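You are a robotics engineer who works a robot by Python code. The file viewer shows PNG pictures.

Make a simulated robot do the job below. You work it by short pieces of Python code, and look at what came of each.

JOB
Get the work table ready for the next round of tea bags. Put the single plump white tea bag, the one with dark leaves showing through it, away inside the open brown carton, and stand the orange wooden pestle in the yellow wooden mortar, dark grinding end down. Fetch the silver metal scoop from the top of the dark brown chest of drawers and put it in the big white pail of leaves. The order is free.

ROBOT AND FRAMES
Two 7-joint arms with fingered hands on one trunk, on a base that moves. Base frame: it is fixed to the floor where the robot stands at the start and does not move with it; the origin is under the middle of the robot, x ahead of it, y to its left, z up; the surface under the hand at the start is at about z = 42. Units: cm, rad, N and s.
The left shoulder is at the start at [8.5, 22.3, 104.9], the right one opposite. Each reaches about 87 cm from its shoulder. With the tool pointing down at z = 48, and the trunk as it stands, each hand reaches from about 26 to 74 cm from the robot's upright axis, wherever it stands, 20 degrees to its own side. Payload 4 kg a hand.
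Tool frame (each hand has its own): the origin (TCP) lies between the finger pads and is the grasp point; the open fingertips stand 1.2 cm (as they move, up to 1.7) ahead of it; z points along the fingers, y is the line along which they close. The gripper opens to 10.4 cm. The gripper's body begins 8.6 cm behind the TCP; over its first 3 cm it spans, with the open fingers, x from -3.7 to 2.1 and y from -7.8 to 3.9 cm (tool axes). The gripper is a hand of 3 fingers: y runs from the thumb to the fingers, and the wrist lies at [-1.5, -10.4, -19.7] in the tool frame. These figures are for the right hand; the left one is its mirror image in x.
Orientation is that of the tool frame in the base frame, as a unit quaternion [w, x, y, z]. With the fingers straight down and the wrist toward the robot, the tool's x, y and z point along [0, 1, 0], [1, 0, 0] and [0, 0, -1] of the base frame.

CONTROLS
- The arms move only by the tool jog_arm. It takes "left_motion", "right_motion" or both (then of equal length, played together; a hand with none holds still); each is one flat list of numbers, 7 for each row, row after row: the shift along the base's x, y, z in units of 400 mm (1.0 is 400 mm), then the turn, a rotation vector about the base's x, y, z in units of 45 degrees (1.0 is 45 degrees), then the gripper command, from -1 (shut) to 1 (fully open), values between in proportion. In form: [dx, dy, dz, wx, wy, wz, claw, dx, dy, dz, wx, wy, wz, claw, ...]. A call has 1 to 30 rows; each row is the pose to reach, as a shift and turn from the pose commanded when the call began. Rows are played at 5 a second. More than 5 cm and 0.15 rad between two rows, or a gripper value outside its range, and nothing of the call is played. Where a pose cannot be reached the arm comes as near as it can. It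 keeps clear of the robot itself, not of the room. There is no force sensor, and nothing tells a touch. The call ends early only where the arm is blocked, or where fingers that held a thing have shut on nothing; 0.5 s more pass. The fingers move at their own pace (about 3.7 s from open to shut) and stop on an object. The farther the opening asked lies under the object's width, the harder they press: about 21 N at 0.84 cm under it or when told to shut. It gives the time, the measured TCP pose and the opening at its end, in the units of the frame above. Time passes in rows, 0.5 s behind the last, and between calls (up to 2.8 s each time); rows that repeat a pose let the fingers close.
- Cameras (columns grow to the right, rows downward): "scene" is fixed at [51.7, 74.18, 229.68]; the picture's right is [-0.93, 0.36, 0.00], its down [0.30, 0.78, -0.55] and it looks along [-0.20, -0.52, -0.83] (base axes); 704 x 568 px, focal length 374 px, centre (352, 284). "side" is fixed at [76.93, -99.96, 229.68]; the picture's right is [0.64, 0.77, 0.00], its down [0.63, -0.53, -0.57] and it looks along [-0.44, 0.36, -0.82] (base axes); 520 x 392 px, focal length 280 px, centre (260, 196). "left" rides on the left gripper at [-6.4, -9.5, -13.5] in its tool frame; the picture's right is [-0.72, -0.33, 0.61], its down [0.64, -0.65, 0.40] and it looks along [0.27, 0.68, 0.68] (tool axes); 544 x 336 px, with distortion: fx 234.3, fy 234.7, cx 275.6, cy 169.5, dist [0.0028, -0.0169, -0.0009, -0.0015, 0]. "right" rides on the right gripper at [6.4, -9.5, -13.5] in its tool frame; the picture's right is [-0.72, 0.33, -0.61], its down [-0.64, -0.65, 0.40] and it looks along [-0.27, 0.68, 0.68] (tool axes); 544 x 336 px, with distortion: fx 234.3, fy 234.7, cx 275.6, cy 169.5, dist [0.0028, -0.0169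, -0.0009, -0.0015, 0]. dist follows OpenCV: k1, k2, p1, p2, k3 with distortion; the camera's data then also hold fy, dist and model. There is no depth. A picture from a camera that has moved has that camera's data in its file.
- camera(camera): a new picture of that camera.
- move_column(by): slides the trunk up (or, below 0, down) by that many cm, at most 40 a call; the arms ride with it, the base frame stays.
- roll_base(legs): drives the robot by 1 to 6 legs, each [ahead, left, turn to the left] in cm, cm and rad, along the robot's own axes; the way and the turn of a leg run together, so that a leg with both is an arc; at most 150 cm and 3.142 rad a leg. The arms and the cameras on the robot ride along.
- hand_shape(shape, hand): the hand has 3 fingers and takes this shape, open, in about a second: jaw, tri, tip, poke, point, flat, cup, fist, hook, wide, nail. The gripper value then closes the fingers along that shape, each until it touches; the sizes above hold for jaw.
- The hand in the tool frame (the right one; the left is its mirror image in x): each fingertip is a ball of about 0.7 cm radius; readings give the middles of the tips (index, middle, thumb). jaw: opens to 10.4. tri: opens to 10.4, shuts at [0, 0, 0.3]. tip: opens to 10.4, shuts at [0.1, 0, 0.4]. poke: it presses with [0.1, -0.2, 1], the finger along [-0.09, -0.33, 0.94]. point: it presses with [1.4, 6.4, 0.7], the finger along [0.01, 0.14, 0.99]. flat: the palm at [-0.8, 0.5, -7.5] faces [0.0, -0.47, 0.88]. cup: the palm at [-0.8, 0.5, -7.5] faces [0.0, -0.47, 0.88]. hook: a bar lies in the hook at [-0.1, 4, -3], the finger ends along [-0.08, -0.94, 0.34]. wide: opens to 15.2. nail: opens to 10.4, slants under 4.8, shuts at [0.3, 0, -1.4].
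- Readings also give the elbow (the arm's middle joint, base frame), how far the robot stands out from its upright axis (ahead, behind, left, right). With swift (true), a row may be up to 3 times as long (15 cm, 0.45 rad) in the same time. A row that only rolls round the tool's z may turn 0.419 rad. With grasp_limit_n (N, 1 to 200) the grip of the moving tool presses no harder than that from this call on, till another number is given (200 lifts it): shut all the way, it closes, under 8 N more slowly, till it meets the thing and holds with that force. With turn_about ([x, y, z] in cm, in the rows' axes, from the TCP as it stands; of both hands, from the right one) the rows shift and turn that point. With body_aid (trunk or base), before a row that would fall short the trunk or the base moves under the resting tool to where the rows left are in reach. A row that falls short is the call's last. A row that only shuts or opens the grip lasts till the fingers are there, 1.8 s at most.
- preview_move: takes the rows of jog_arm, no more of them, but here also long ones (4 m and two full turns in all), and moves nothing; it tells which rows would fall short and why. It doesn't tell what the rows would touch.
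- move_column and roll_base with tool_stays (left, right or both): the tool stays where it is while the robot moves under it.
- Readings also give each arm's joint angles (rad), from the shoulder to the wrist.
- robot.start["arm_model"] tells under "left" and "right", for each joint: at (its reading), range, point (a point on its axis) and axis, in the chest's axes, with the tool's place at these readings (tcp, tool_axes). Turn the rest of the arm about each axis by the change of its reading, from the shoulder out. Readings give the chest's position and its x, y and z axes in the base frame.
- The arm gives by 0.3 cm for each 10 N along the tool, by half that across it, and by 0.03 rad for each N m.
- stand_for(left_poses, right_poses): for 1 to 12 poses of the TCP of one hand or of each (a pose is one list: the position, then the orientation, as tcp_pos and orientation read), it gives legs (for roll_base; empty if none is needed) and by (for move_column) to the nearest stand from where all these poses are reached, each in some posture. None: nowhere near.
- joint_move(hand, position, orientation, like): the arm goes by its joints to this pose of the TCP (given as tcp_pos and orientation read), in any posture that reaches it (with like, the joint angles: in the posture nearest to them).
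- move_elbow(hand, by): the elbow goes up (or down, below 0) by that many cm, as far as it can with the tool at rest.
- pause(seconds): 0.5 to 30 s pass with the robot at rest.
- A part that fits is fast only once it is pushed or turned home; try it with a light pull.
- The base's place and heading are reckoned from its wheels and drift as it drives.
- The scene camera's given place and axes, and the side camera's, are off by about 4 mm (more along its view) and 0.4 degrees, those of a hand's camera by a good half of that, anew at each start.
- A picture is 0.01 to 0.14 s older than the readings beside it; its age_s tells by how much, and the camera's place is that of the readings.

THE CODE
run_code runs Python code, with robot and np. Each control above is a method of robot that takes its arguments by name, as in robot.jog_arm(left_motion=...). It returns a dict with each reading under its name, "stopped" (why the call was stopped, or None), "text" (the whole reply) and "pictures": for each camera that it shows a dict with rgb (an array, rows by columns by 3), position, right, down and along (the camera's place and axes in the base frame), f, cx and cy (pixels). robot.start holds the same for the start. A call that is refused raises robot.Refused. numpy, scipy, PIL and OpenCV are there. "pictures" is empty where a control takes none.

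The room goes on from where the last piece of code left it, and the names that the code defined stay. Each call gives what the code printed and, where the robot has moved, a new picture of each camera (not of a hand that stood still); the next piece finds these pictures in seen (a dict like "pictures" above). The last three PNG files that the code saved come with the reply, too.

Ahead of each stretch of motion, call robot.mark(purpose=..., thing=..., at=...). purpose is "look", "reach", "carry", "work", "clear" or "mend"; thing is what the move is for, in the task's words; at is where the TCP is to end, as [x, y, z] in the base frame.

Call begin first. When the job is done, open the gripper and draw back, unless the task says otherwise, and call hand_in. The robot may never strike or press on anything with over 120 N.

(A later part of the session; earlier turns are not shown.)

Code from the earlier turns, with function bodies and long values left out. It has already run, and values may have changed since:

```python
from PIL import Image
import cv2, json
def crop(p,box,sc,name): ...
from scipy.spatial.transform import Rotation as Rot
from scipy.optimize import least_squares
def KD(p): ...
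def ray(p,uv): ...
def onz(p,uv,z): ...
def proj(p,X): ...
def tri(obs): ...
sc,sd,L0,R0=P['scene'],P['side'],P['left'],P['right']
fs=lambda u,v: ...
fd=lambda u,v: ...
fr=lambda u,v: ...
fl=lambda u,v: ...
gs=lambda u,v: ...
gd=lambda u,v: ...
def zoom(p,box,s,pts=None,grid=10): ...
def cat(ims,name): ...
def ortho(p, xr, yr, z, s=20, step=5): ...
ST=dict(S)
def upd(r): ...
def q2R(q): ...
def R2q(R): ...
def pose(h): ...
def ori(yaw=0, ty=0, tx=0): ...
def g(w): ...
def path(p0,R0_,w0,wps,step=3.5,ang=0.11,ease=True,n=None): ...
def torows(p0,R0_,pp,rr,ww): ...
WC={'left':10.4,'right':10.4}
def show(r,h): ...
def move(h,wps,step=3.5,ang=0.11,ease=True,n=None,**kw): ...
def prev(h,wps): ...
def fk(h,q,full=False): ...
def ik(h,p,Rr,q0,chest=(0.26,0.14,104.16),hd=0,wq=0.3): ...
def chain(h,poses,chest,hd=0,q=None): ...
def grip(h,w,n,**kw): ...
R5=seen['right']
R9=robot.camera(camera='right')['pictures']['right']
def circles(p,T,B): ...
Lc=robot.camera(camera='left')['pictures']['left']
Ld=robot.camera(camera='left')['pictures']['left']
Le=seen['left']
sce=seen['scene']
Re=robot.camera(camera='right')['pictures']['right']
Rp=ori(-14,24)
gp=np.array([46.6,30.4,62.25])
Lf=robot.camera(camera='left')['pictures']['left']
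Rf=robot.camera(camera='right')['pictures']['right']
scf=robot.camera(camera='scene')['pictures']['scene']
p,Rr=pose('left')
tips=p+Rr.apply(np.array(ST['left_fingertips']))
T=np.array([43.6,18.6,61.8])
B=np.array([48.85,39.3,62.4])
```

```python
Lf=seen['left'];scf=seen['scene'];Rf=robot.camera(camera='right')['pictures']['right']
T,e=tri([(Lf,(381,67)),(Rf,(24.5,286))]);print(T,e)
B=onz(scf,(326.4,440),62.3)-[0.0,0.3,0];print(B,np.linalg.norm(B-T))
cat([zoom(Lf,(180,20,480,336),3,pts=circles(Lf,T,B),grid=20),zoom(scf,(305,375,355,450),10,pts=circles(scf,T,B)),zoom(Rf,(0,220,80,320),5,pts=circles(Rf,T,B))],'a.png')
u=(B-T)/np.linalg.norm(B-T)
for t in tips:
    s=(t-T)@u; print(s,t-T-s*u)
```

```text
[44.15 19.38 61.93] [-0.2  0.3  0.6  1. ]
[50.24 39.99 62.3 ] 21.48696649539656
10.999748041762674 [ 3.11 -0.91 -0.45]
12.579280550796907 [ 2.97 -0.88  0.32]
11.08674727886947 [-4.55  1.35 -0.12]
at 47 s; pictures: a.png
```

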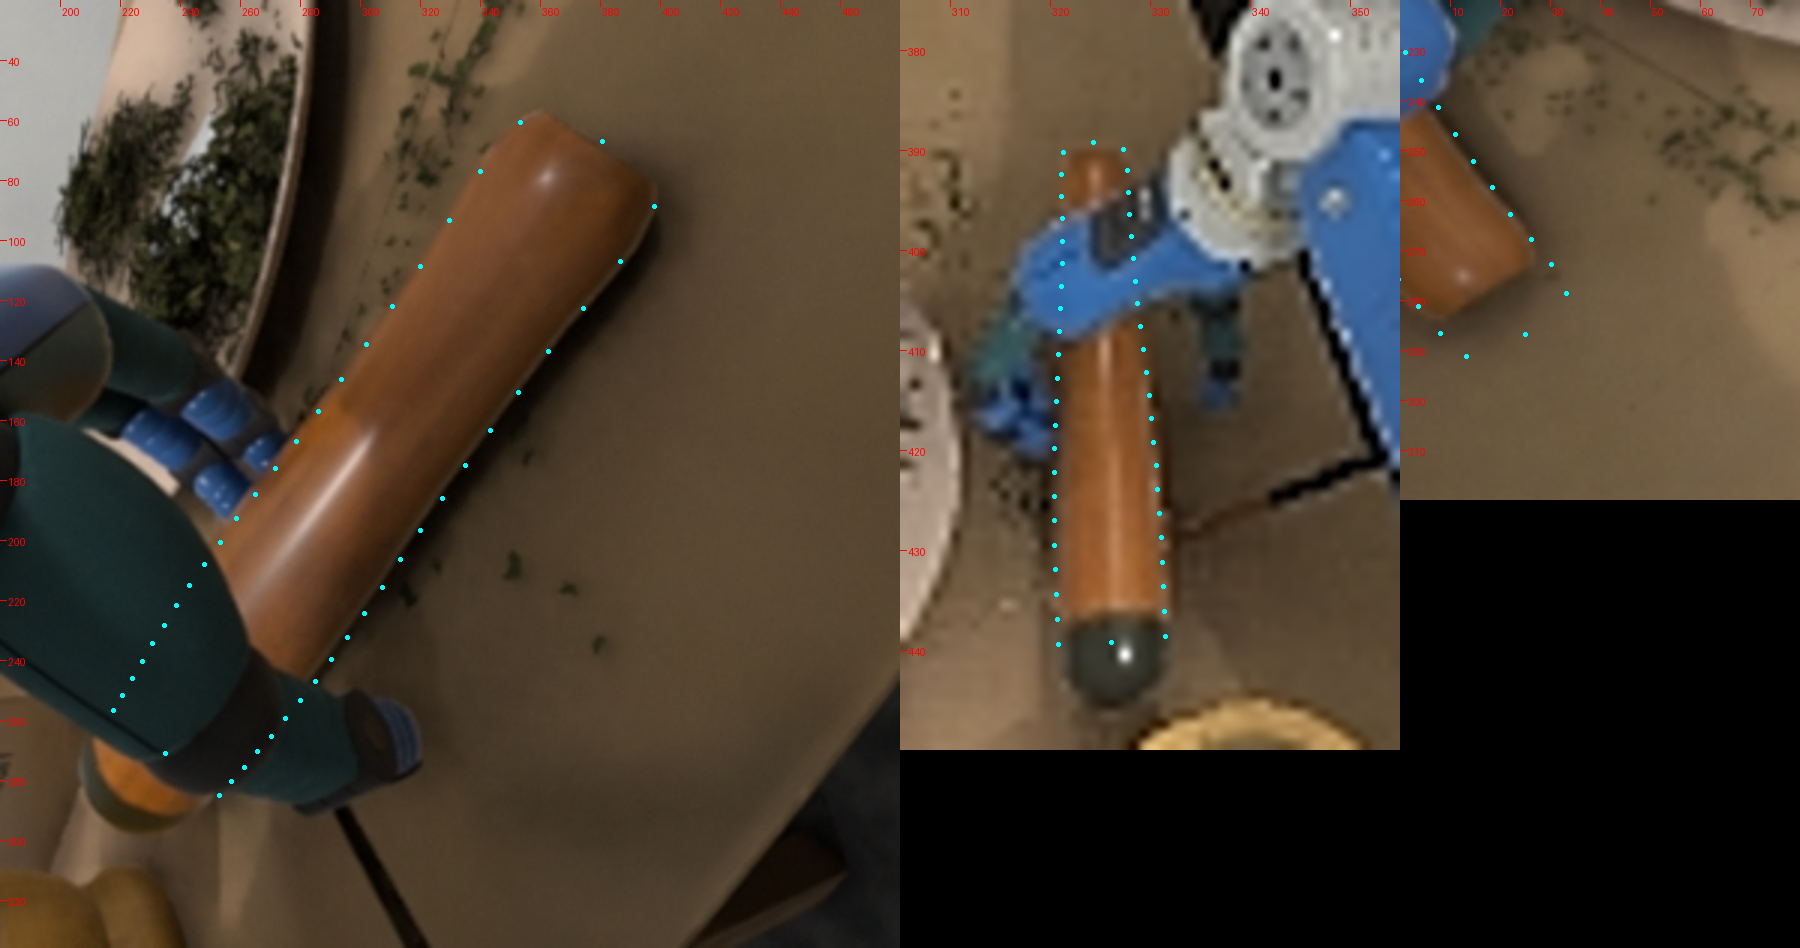

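```python
Rg_=robot.camera(camera='right')['pictures']['right']
for q in(R5,R9,Re,Rf,Rg_): print(q['position'],np.round(q['along'],4).tolist(),np.round(q['right'],4).tolist(),q['age_s'])
o=Image.new('RGB',(1088,672))
for i,q in enumerate((R5,Re,Rf,Rg_)): o.paste(Image.fromarray(q['rgb']),(544*(i%2),336*(i//2)))
o.save('a.png')
Lg=robot.camera(camera='left')['pictures']['left']
cat([zoom(Lg,(180,20,480,336),3,pts=circles(Lg,T,B),grid=20),zoom(Rg_,(0,220,180,336),5,pts=np.vstack([circles(Rg_,T,B),[[51.3,2.4,61.3]]]))],'b.png')
```

```text
[ 44.63  12.87 116.03] [0.683, -0.2691, -0.679] [0.3278, -0.7178, 0.6143] 0.094
[ 44.74  12.74 116.04] [0.6824, -0.2679, -0.6801] [0.3285, -0.7188, 0.6128] 0.072
[ 44.74  12.76 116.04] [0.6825, -0.2681, -0.68] [0.3284, -0.7187, 0.6129] 0.064
[ 44.74  12.79 116.04] [0.6825, -0.2682, -0.68] [0.3284, -0.7185, 0.6131] 0.087
[ 44.74  12.79 116.04] [0.6825, -0.2682, -0.68] [0.3284, -0.7185, 0.6131] 0.095
at 50 s; pictures: a.png, b.png
```

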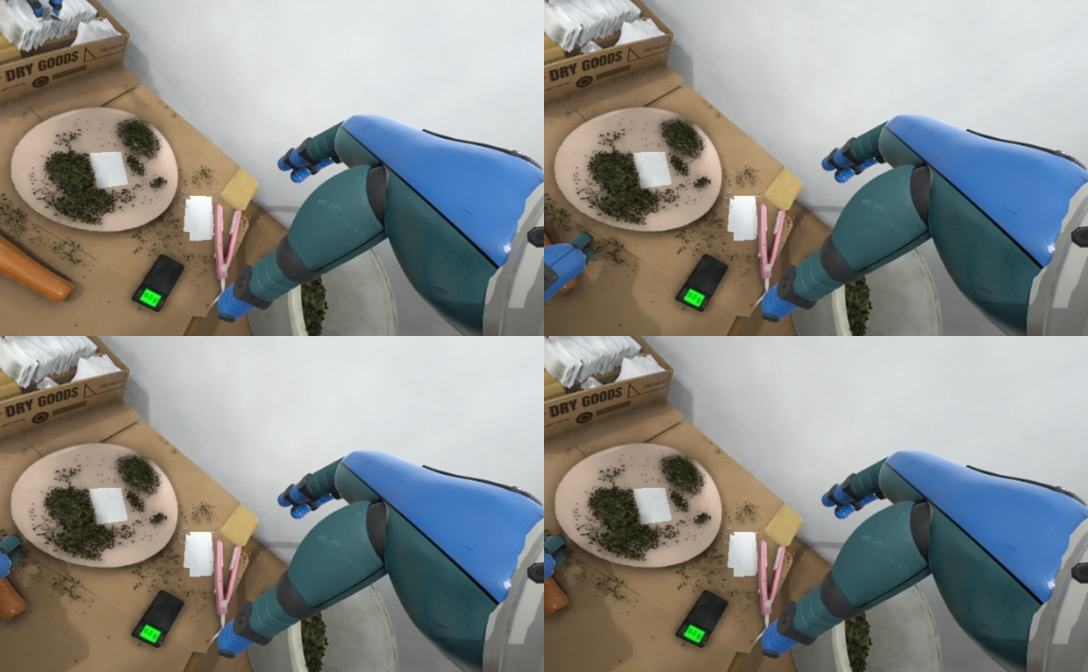

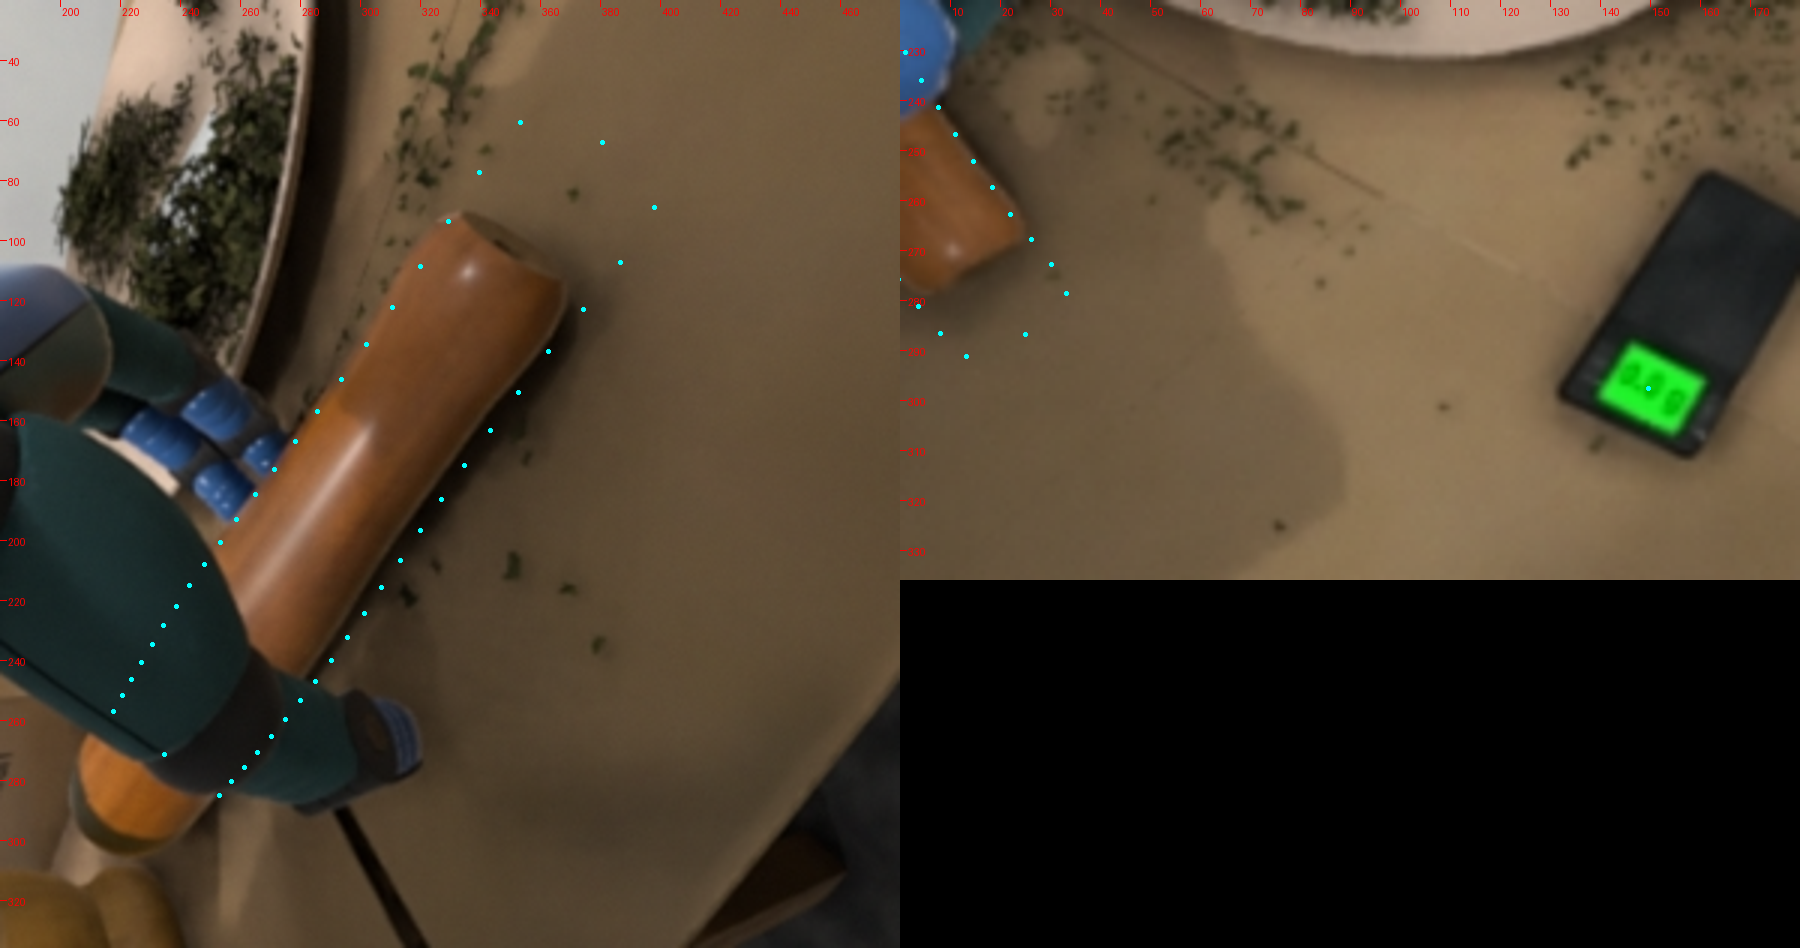

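```python
Lh=robot.camera(camera='left')['pictures']['left']
ss=np.arange(0,8,0.05); uv=proj(Lh,T+ss[:,None]*u)
im=cv2.GaussianBlur(Lh['rgb'],(3,3),0).astype(float); c=im[uv[:,1].astype(int),uv[:,0].astype(int)]
m=(c[:,0]/c[:,1]>1.55); s0=ss[np.argmax(m)]-0.2; print('top end at',s0,m.any(),(c[:,0]/c[:,1])[::10])
if m.any() and 1.5<s0<6.5:
    gp=T+u*(s0+0.3+12.2)+[0.1,0,0]; gp[2]=62.28; Rp=ori(-16.4,24)
    robot.mark(purpose='mend',thing='orange wooden pestle',at=list(map(float,gp)))
    p0,R0_=pose('left')
    pp,rr,ww=path(p0,R0_,6.4,[(gp,Rp,6.0)],step=1.6)
    k=6
    pp=np.vstack([pp]+[pp[-1]]*k); rr=Rot.concatenate([rr]+[rr[-1]]*k); ww=np.r_[ww,[0]*k]
    r=upd(robot.jog_arm(left_motion=torows(p0,R0_,pp,rr,ww),grasp_limit_n=14)); WC['left']=0; show(r,'left')
Li=robot.camera(camera='left')['pictures']['left'];sci=robot.camera(camera='scene')['pictures']['scene']
cat([zoom(Lh,(180,60,400,336),3,grid=20),zoom(Li,(180,20,420,336),3,grid=20),zoom(sci,(300,385,360,470),9)],'a.png')
```

```text
top end at 1.6 True [1.23 1.25 1.25 1.36 1.64 1.61 1.66 1.67 1.63 1.67 1.67 1.67 1.64 1.65 1.64 1.55]
stopped None t 57.2
  tcp_pos [48.24, 32.8, 62.44]
  orientation [-0.125, 0.783, 0.586, 0.167]
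  width 3.57
  fingertips [[-0.67, 2.29, 0.41], [1.14, 2.41, 0.37], [-0.06, -2.65, 0.29]]
  joint angles [0.679, 0.845, -1.374, 2.173, 0.056, -1.548, 1.122]
  elbow [31.24, 60.51, 87.93]
  base [4.41, 17.95, 0.004] chest [4.56, 18.06, 104.3] out [57.2, 32.7, 48.8, 47.4]
at 58 s; pictures: scene, left, side, a.png
```

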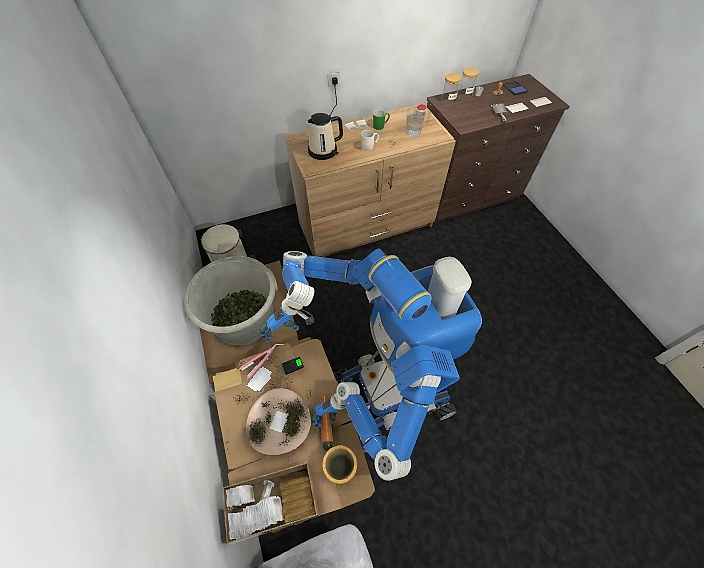

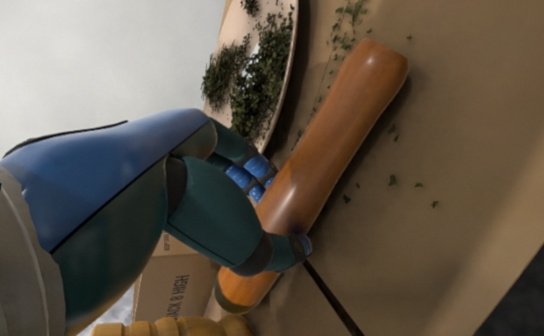

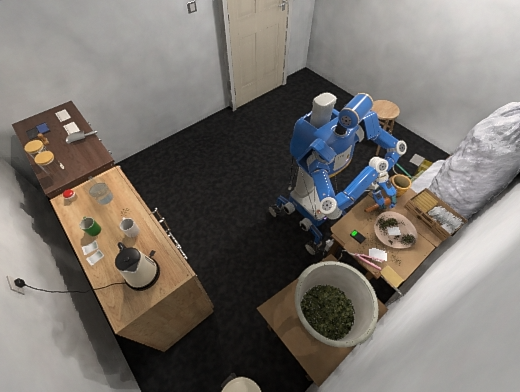

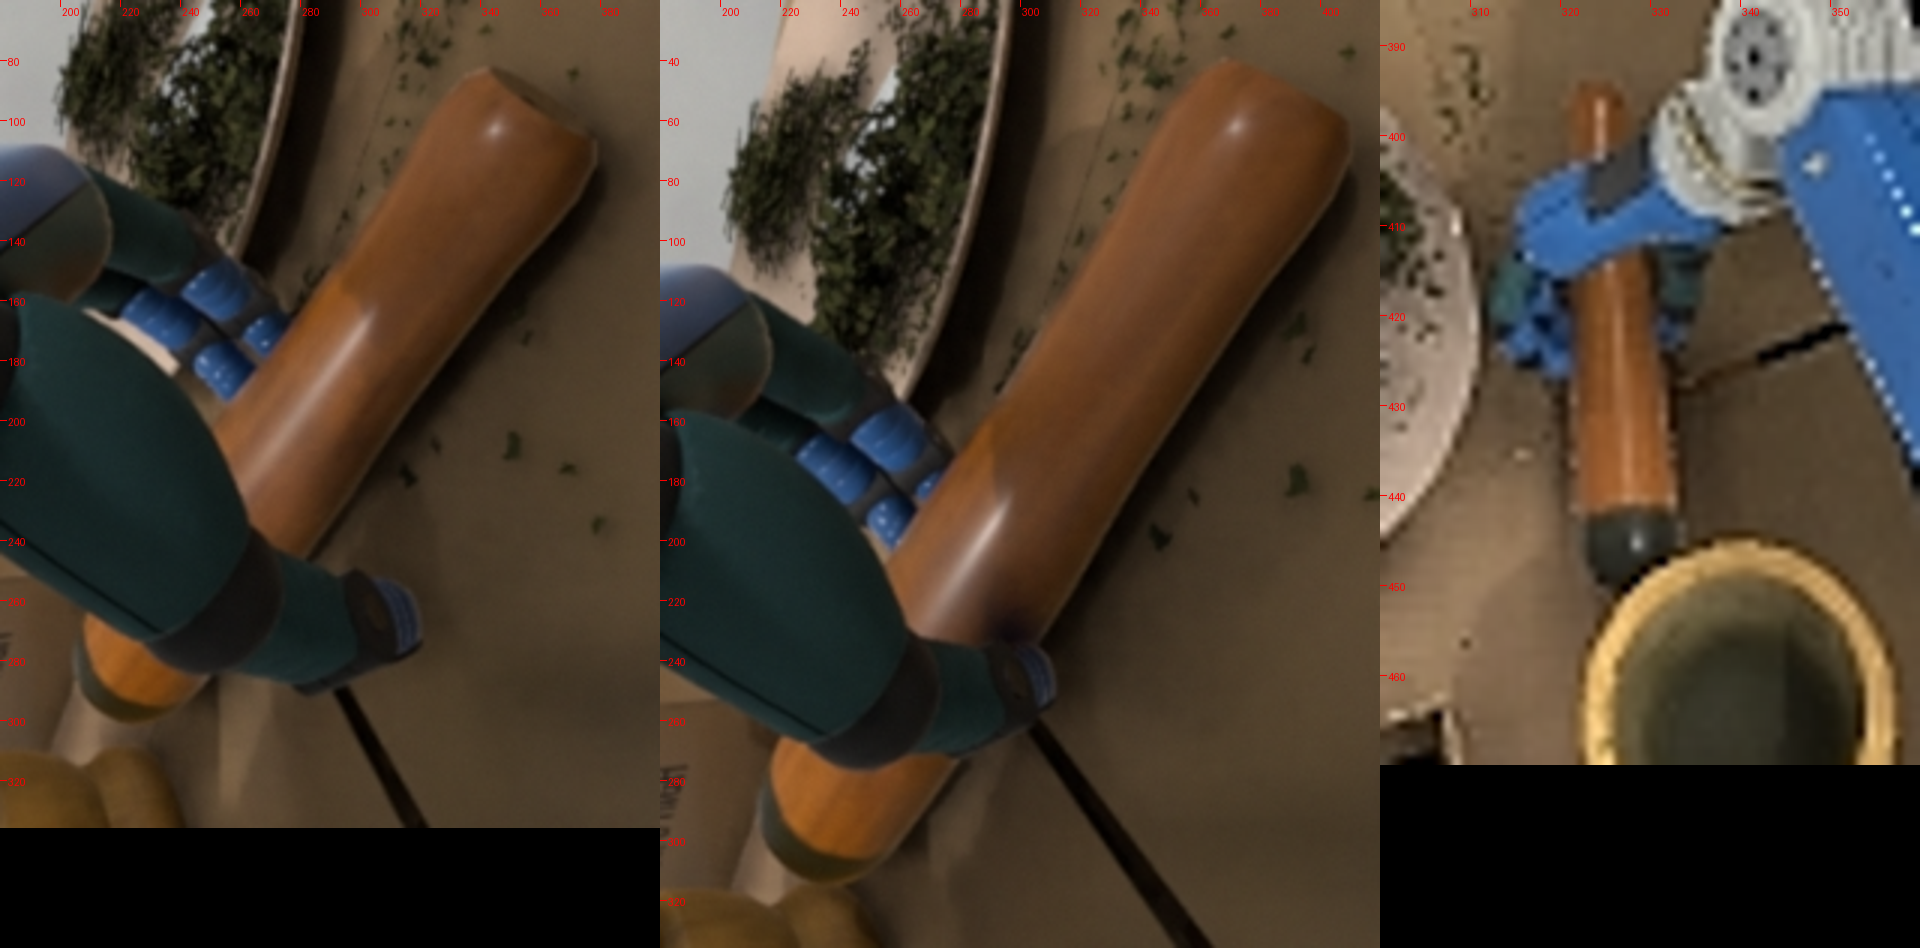

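```python
Li=seen['left']
robot.mark(purpose='carry',thing='orange wooden pestle',at=[48.3,50,75.5])
pg,Rg=pose('left')
r=move('left',[(pg+[0,-0.4,2],Rg,0),(pg+[0.8,-1.0,5.5],ori(-15,20),0)],step=1.3)
Lj=robot.camera(camera='left')['pictures']['left']
cat([zoom(Li,(180,20,420,336),3,grid=20),zoom(Lj,(180,20,420,336),3,grid=20)],'a.png')
```

```text
rows 6
stopped None t 59.3
  tcp_pos [48.98, 31.69, 67.89]
  orientation [-0.103, 0.784, 0.597, 0.137]
  width 3.55
  fingertips [[-0.67, 2.29, 0.41], [1.14, 2.41, 0.37], [-0.06, -2.65, 0.29]]
  joint angles [0.735, 0.887, -1.26, 2.279, 0.215, -1.592, 1.112]
  elbow [32.32, 61.21, 89.97]
  base [4.41, 17.95, 0.004] chest [4.58, 18.06, 104.35] out [57.2, 32.7, 49.4, 47.5]
at 59 s; pictures: scene, left, side, a.png
```

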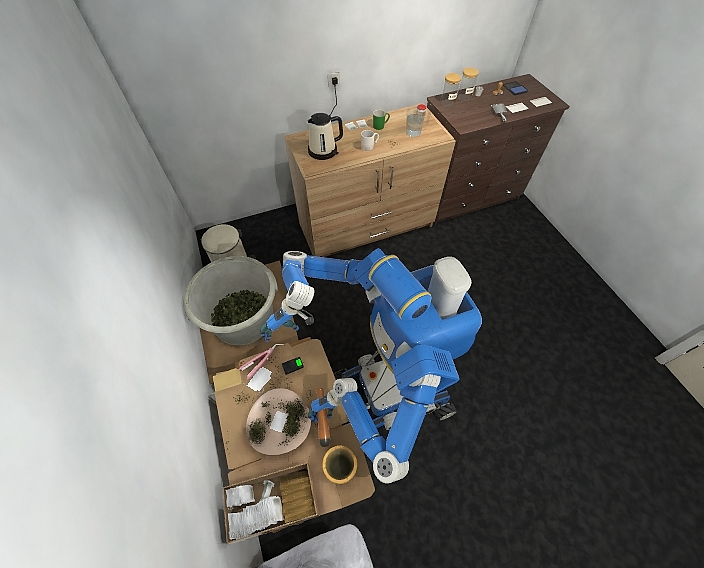

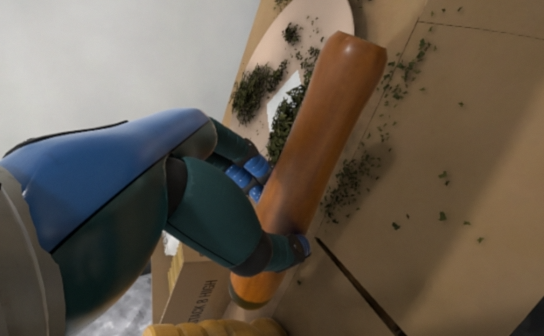

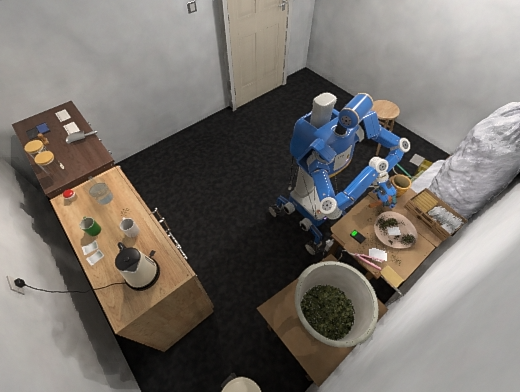

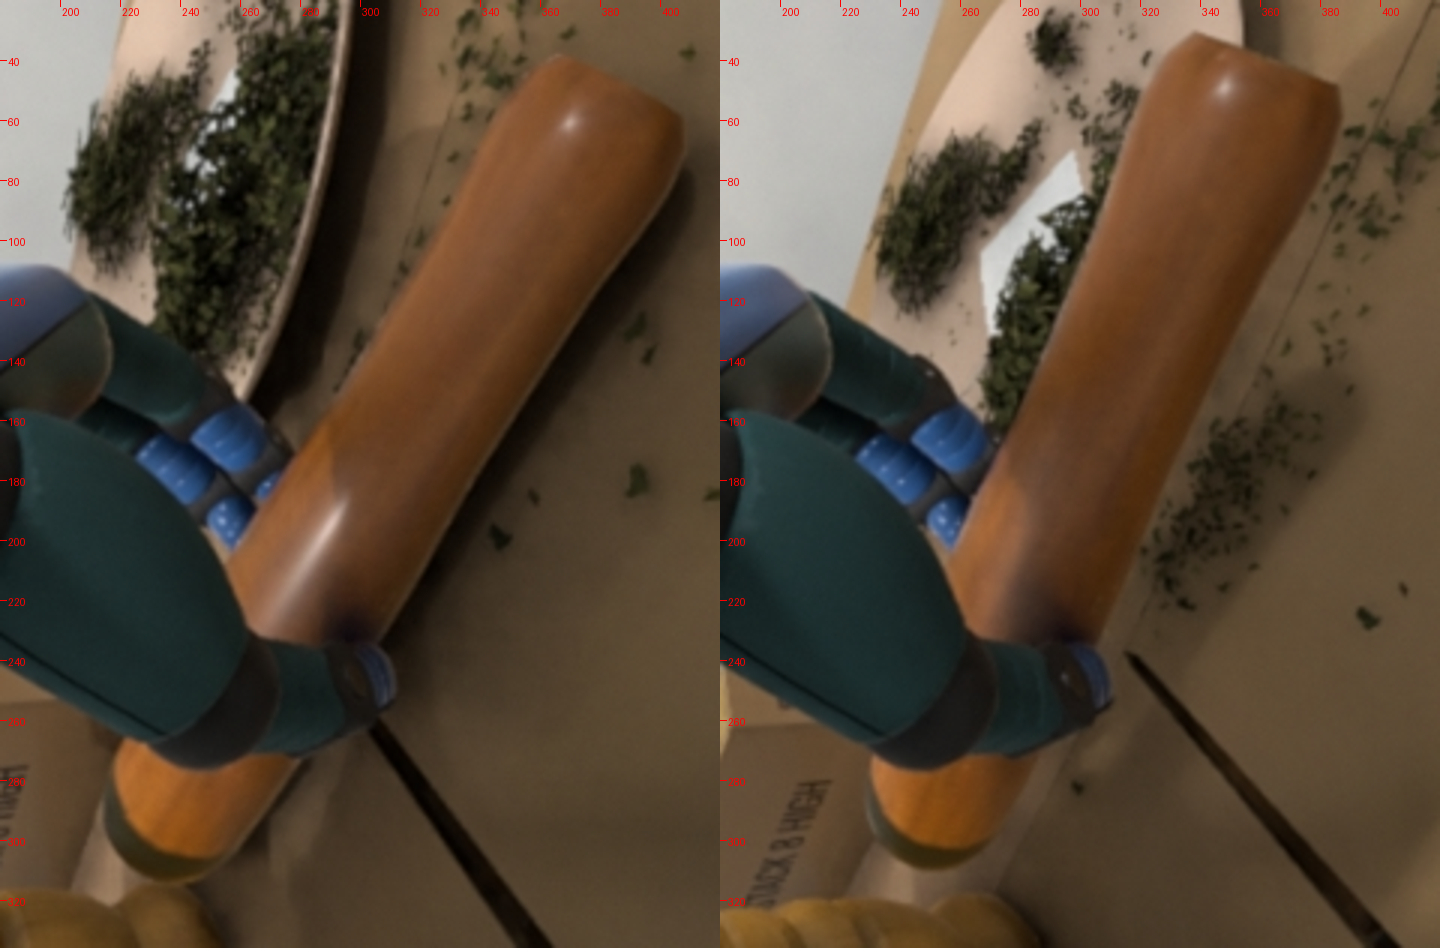

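```python
Lj=seen['left'];scj=seen['scene']
def fitpestle(L,top,dark,extra=[]):
    p,Rr=pose('left'); ft=np.array(ST['left_fingertips']); c=p+Rr.apply((ft[0]+ft[1])/4+ft[2]/2); yy=Rr.apply([0,1,0])
    def f(x):
        T,B=x[:3],x[3:]; u=(B-T)/np.linalg.norm(B-T); d=(c-T)-((c-T)@u)*u
        e=[proj(L,T)[0]-top,(proj(L,B)[0]-dark)*0.7,[(np.linalg.norm(B-T)-21.4)*10,(d@yy)*20],d*2]
        for cam,which,uv in extra: e.append(proj(cam,T if which=='T' else B)[0]-uv)
        return np.concatenate(e)
    r=least_squares(f,np.r_[c+Rr.apply([-10,0,-6]),c+Rr.apply([8,0,5])])
    T,B=r.x[:3],r.x[3:]; u=(B-T)/np.linalg.norm(B-T)
    Tt,Bt=Rr.inv().apply(T-p),Rr.inv().apply(B-p)
    print('T',T,'B',B,'u',u,'s grip',(c-T)@u,'tool',Tt,Bt,'angle',np.degrees(np.arctan2((Bt-Tt)[2],(Bt-Tt)[0])),'res',r.fun.round(1))
    return T,B,Tt,Bt
T,B,Tt,Bt=fitpestle(Lj,(362,39),(250.5,289))
cat([zoom(Lj,(180,20,420,336),3,pts=circles(Lj,T,B),grid=20),zoom(scj,(300,375,360,470),9,pts=circles(scj,T,B))],'a.png')
ut=(Bt-Tt)/np.linalg.norm(Bt-Tt)
def align(R0_,udes):
    a=R0_.apply(ut); udes=np.array(udes,float)/np.linalg.norm(udes); n=np.cross(a,udes)
    return Rot.from_rotvec(n/np.linalg.norm(n)*np.arccos(a@udes))*R0_
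Rm=align(ori(5,-58),[0,0,-1]); pm=np.array([48.2,52.2,79])-Rm.apply(Bt); print(pm)
seq=[((53,33,76),ori(-11,-5)),((56,39,85),ori(-4,-32)),((53,47.5,88.5),ori(2,-50)),(pm,Rm)]
for a,b in seq: print(np.array(a)+b.apply(Bt),np.array(a)+b.apply(Tt))
rp=prev('left',[(a,b,0) for a,b in seq]); chain('left',seq,ST['chest position'])
```

```text
T [46.95 19.96 69.67] B [50.34 40.86 66.53] u [ 0.16  0.98 -0.15] s grip 12.286399847471893 tool [-10.55   1.17  -5.67] [ 8.2  -1.13  4.39] angle 28.210253965745103 res [ 0.   0.   0.1  0.   0.  -0.  -0.  -0.1 -0.5]
[48.32 52.2  88.37]
[53.38 40.86 70.91] [52.24 22.94 82.57]
[55.2  43.69 76.93] [56.76 32.99 95.4 ]
[51.81 49.37 79.4 ] [ 54.26  45.1  100.23]
[48.2 52.2 79. ] [ 48.2  52.2 100.4]
every row is in reach
left fingertips at the last pose, as now bent (base frame): [[50.6, 51.9, 88.8], [50.8, 52.7, 87.4], [45.8, 51.8, 87.8]]
[53. 33. 76.] q [ 0.71  1.16 -0.92  2.28  0.71 -1.17  1.14] err 0.00 elb [29. 67. 97.] wr [43. 38. 96.]
[56. 39. 85.] q [ 0.48  1.46 -0.54  2.14  1.39 -0.72  0.92] err 0.00 elb [ 21.  71. 102.] wr [ 46.  51. 101.]
[53.  47.5 88.5] q [-0.13  1.2   0.22  2.04  1.76 -0.88  0.55] err 0.00 elb [11. 71. 93.] wr [ 42.  63. 100.]
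[48.32 52.2  88.37] q [-0.32  0.87  0.5   2.02  1.9  -1.01  0.29] err 0.00 elb [ 5. 66. 85.] wr [35. 69. 95.]
at 59 s; pictures: scene, side, a.png
```

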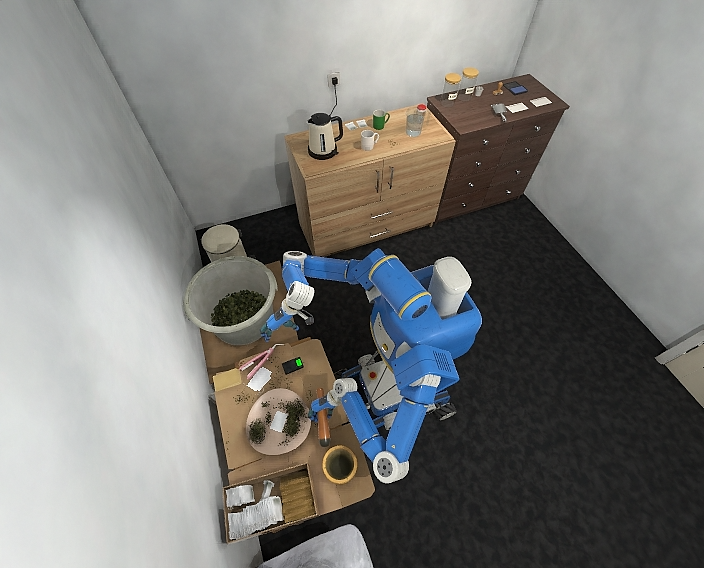

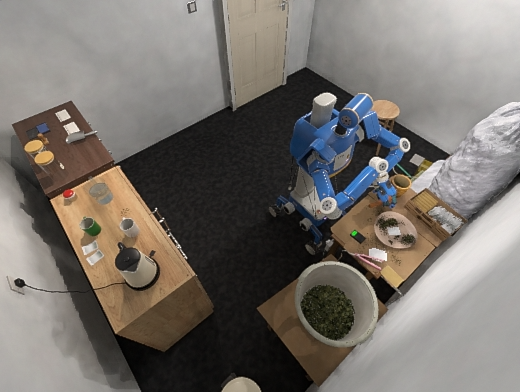

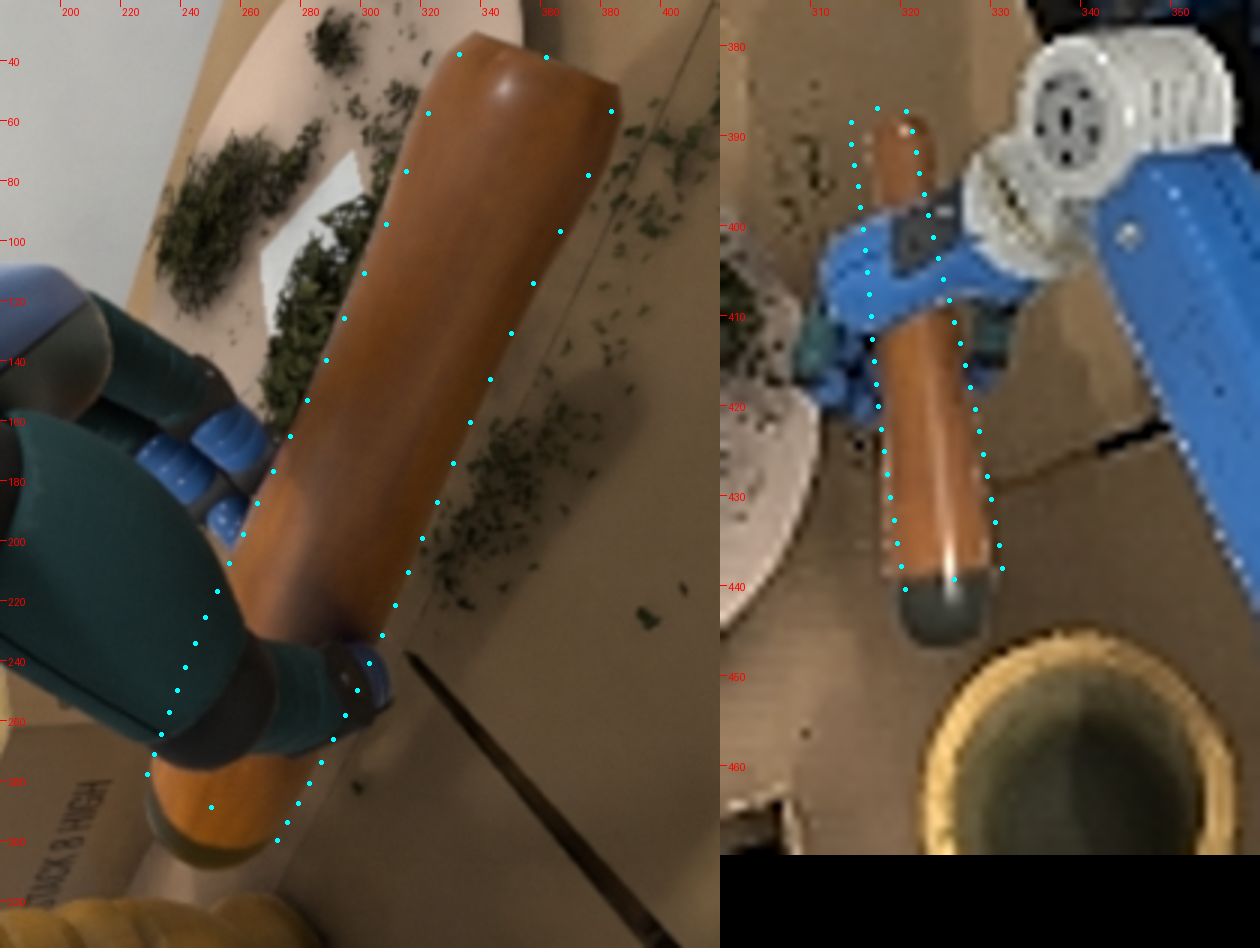

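```python
T,B,Tt,Bt=fitpestle(Lj,(362,39),(250.5,289),[(scj,'T',(320.3,388.0)),(scj,'B',(324.7,440.8))])
ut=(Bt-Tt)/np.linalg.norm(Bt-Tt)
Rm=align(ori(5,-58),[0,0,-1]); pm=np.array([48.2,52.3,79])-Rm.apply(Bt); print(pm)
seq=[((53,32.5,76.5),ori(-11,-5)),((56,38.5,85.5),ori(-4,-31)),((53,47.5,88.8),ori(2,-48)),(pm,Rm)]
for a,b in seq: print(np.array(a)+b.apply(Bt),np.array(a)+b.apply(Tt))
robot.mark(purpose='carry',thing='orange wooden pestle',at=[48.3,50.5,75])
r=move('left',[(a,b,0) for a,b in seq],step=2.5,ang=0.085)
Lk=robot.camera(camera='left')['pictures']['left'];sck=robot.camera(camera='scene')['pictures']['scene'];sdk=robot.camera(camera='side')['pictures']['side']
p,Rr=pose('left');T,B=p+Rr.apply(Tt),p+Rr.apply(Bt)
th=np.radians(np.arange(0,360,15)); ring=lambda c,r_,z:np.c_[c[0]+r_*np.cos(th),c[1]+r_*np.sin(th),np.full(len(th),z)]
cat([zoom(Lk,(160,20,420,336),3,pts=np.vstack([circles(Lk,T,B),ring((48.2,52.4),5.2,73.5)]),grid=20),zoom(sck,(310,420,370,510),9,pts=circles(sck,T,B)),zoom(sdk,(380,130,440,210),9,pts=circles(sdk,T,B))],'a.png')
```

```text
T [46.65 20.1  69.93] B [50.56 40.92 66.44] u [ 0.18  0.97 -0.16] s grip 12.248559936666355 tool [-10.41   0.84  -5.9 ] [ 8.28 -0.93  4.5 ] angle 29.1113593734261 res [-0.1  0.4 -0.1 -1.1  0.7  0.4  0.  -0.1 -0.7 -2.1 -1.1  0.9 -1.1]
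[48.36 52.22 88.47]
[53.58 40.39 71.29] [51.94 22.67 83.29]
[55.4  43.33 77.37] [56.43 32.57 95.92]
[51.99 49.66 79.63] [ 53.93  44.95 100.49]
[48.2 52.3 79. ] [ 48.2   52.3  100.47]
rows 21
stopped None t 64.8
  tcp_pos [48.26, 52.34, 88.38]
  orientation [0.396, 0.596, 0.623, -0.314]
  width 3.49
  fingertips [[-0.67, 2.29, 0.41], [1.19, 2.44, 0.28], [-0.06, -2.65, 0.29]]
  joint angles [-0.609, 1.333, 0.414, 2.018, 2.443, -0.616, -0.035]
  elbow [3.69, 71.63, 99.45]
  base [4.41, 17.95, 0.004] chest [4.57, 18.3, 104.41] out [57.2, 32.7, 60.2, 47.4]
at 65 s; pictures: scene, left, side, a.png
```

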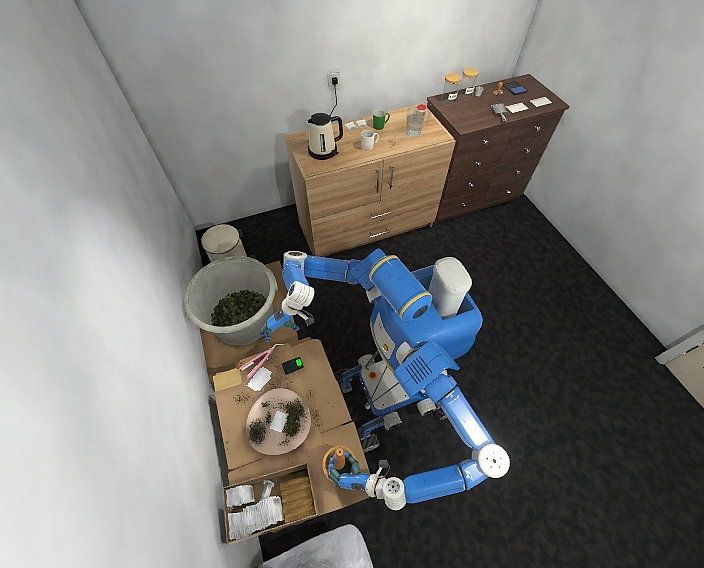

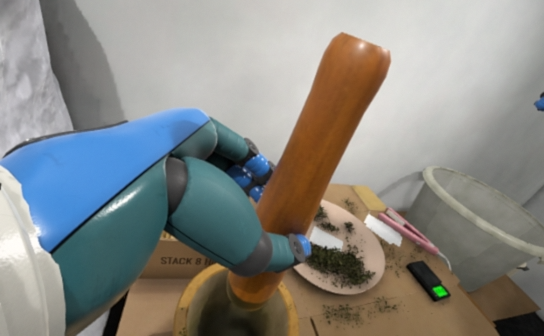

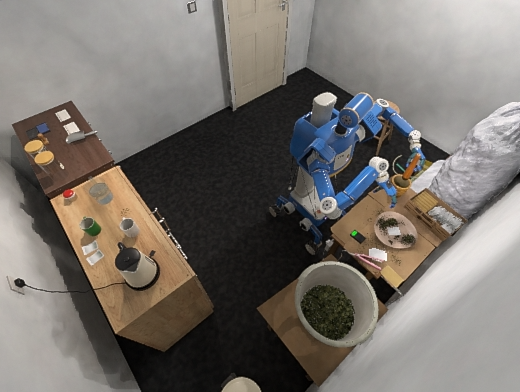

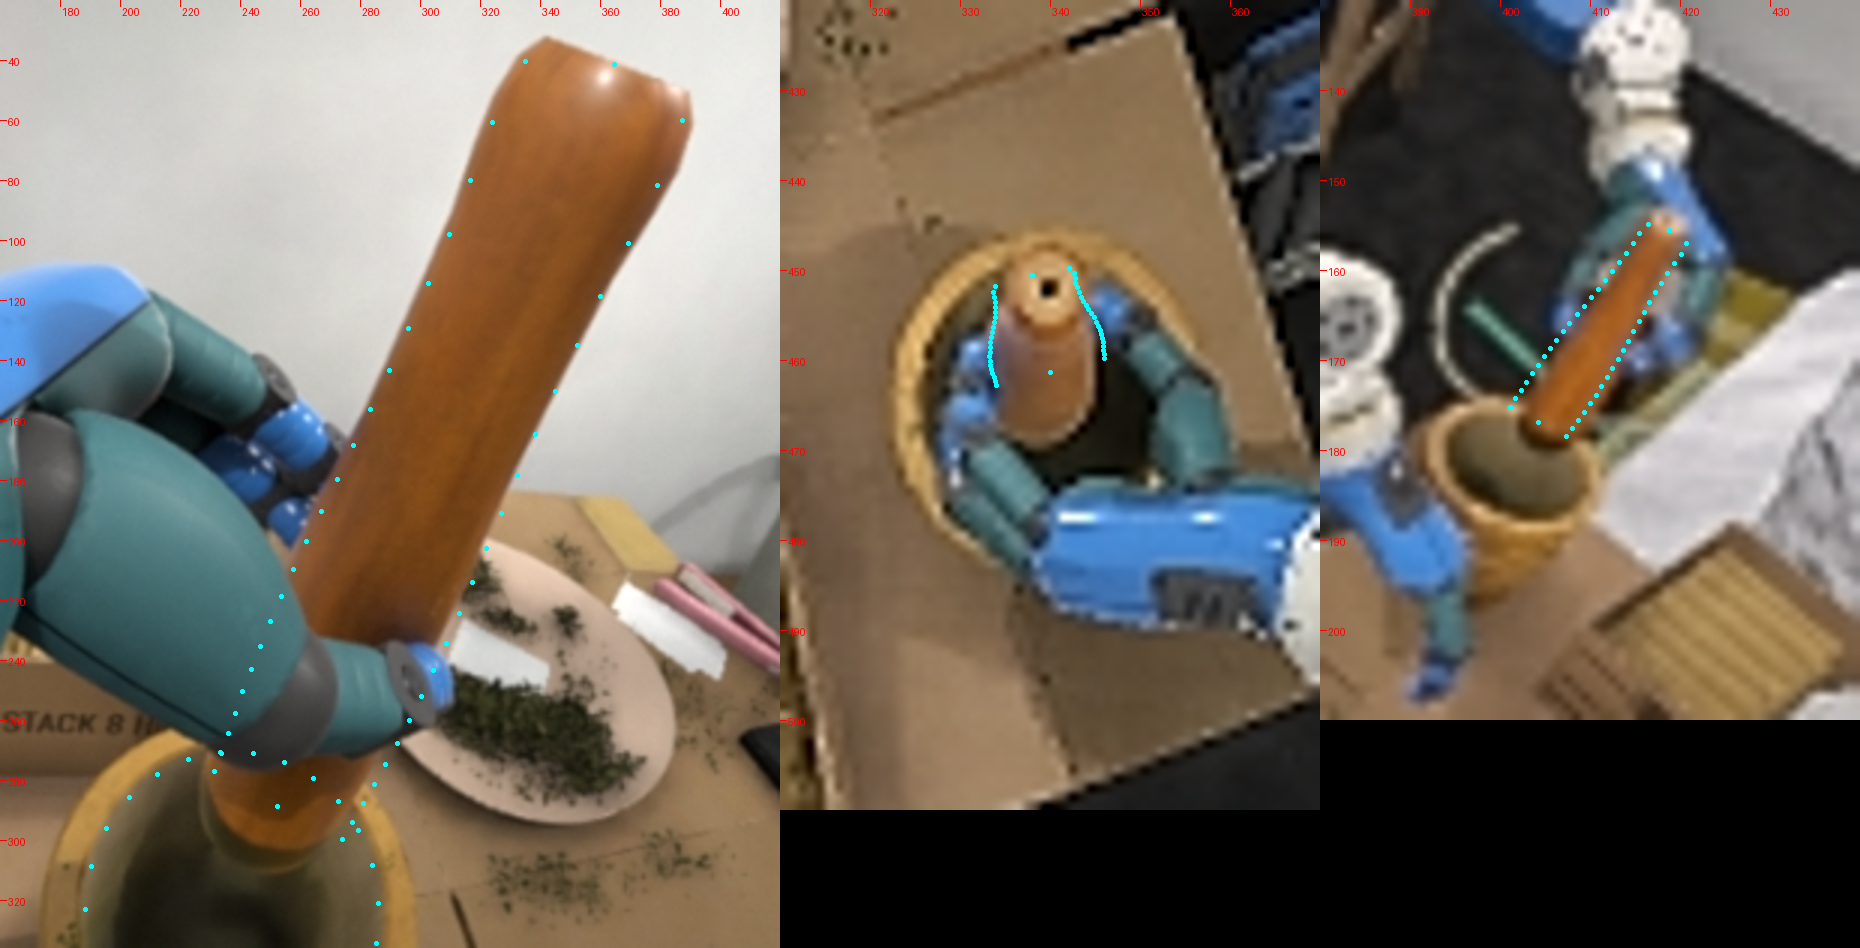

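```python
def bright(p,gam=0.5,gain=1.0):
    q=dict(p); q['rgb']=(255*np.clip(gain*(p['rgb']/255.)**gam,0,1)).astype(np.uint8); return q
cat([ortho(Lk,(38,58),(42,62),73.5,30,2),ortho(sc,(38,58),(42,62),73.5,30,2),ortho(L0,(38,58),(42,62),73.5,30,2)],'a.png')
ax=[[48.3,52.4,z] for z in (61,63,65,67)]
cat([zoom(bright(Lk,0.7,2.2),(170,260,310,336),7,pts=ax,grid=20),zoom(bright(sc,0.7,2),(320,442,360,488),14,pts=ax),zoom(bright(L0,0.7,2),(260,300,360,336),4)],'b.png')
```

```text
at 65 s; pictures: a.png, b.png
```

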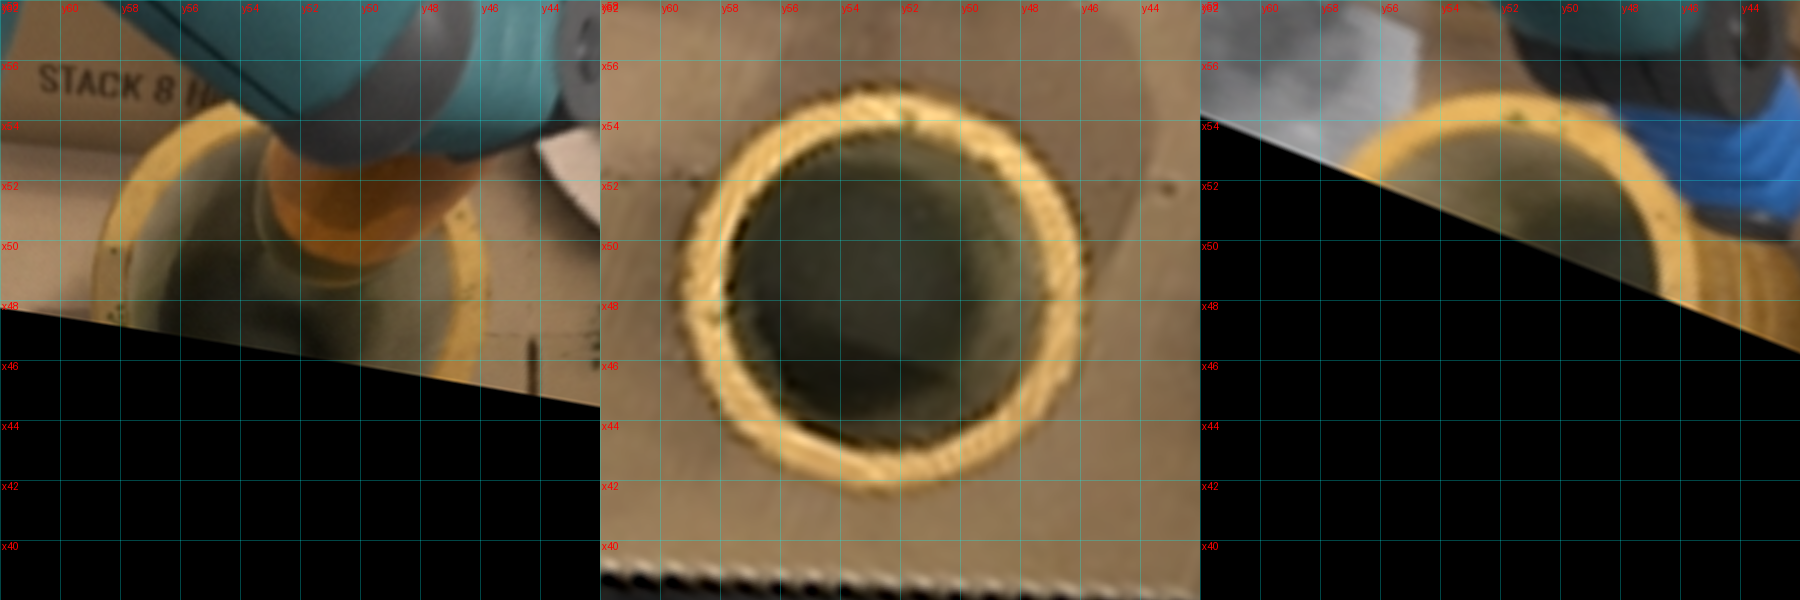

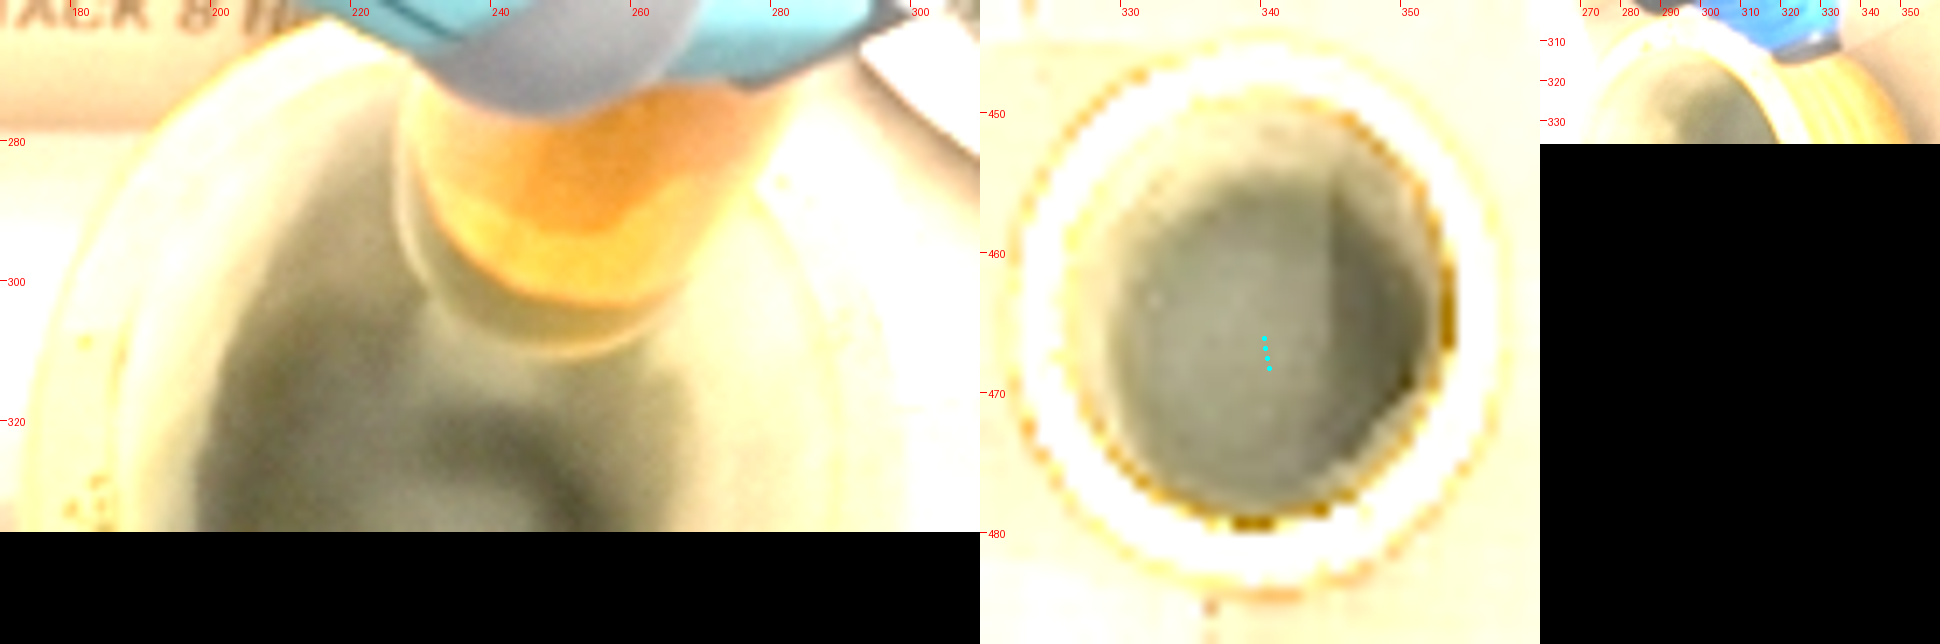

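```python
p,Rr=pose('left')
zz=Rr.apply([0,0,1]); hdir=zz*[1,1,0]; hdir/=np.linalg.norm(hdir); print(hdir)
def leanpose(deg,ball):
    a=np.radians(deg); R_=align(Rr,-hdir*np.sin(a)+np.array([0,0,-np.cos(a)])); return np.array(ball)-R_.apply(Bt),R_
s1=leanpose(7,[48.1,52.5,70]); s2=leanpose(14,[48.1,52.5,66.6]); s3=leanpose(15,[48.1,52.5,65.1])
print(s1[0],s2[0],s3[0])
rp=prev('left',[(a,b,0) for a,b in(s1,s2,s3)])
robot.mark(purpose='carry',thing='orange wooden pestle',at=list(map(float,s3[0])))
if 'every row' in rp['text']:
    r=move('left',[(a,b,0) for a,b in(s1,s2,s3)],step=1.4,ang=0.05)
Ll=robot.camera(camera='left')['pictures']['left'];scl=robot.camera(camera='scene')['pictures']['scene'];sdl=robot.camera(camera='side')['pictures']['side']
p,Rr=pose('left');T,B=p+Rr.apply(Tt),p+Rr.apply(Bt)
cat([zoom(Ll,(160,20,420,336),3,pts=np.vstack([circles(Ll,T,B),ring((48.3,52.35),5.4,73.5)]),grid=20),zoom(scl,(310,420,370,510),9,pts=circles(scl,T,B)),zoom(sdl,(380,130,440,210),9,pts=circles(sdl,T,B))],'a.png')
```

```text
[ 0.14 -0.99 -0.  ]
[48.42 51.28 79.39] [48.57 50.15 75.76] [48.59 50.   74.22]
every row is in reach
left fingertips at the last pose, as now bent (base frame): [[51.0, 49.5, 74.5], [51.1, 50.7, 73.2], [46.1, 49.6, 73.8]]
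rows 12
stopped stopped in row 12 (left hand): the held thing left the tool; the commanded pose is now the measured one t 68.0
  tcp_pos [48.82, 49.97, 74.22]
  orientation [0.305, 0.637, 0.664, -0.246]
  width 1.91
  fingertips [[-0.53, 0.75, 0.1], [1.1, 1.19, 0.15], [-0.22, -0.7, -0.12]]
  joint angles [-0.389, 1.393, -0.101, 2.005, 2.152, -0.333, -0.079]
  elbow [7.81, 71.97, 98.7]
  base [4.41, 17.95, 0.004] chest [4.58, 18.12, 104.34] out [57.2, 32.7, 60.9, 47.4]
at 68 s; pictures: scene, left, side, a.png
```

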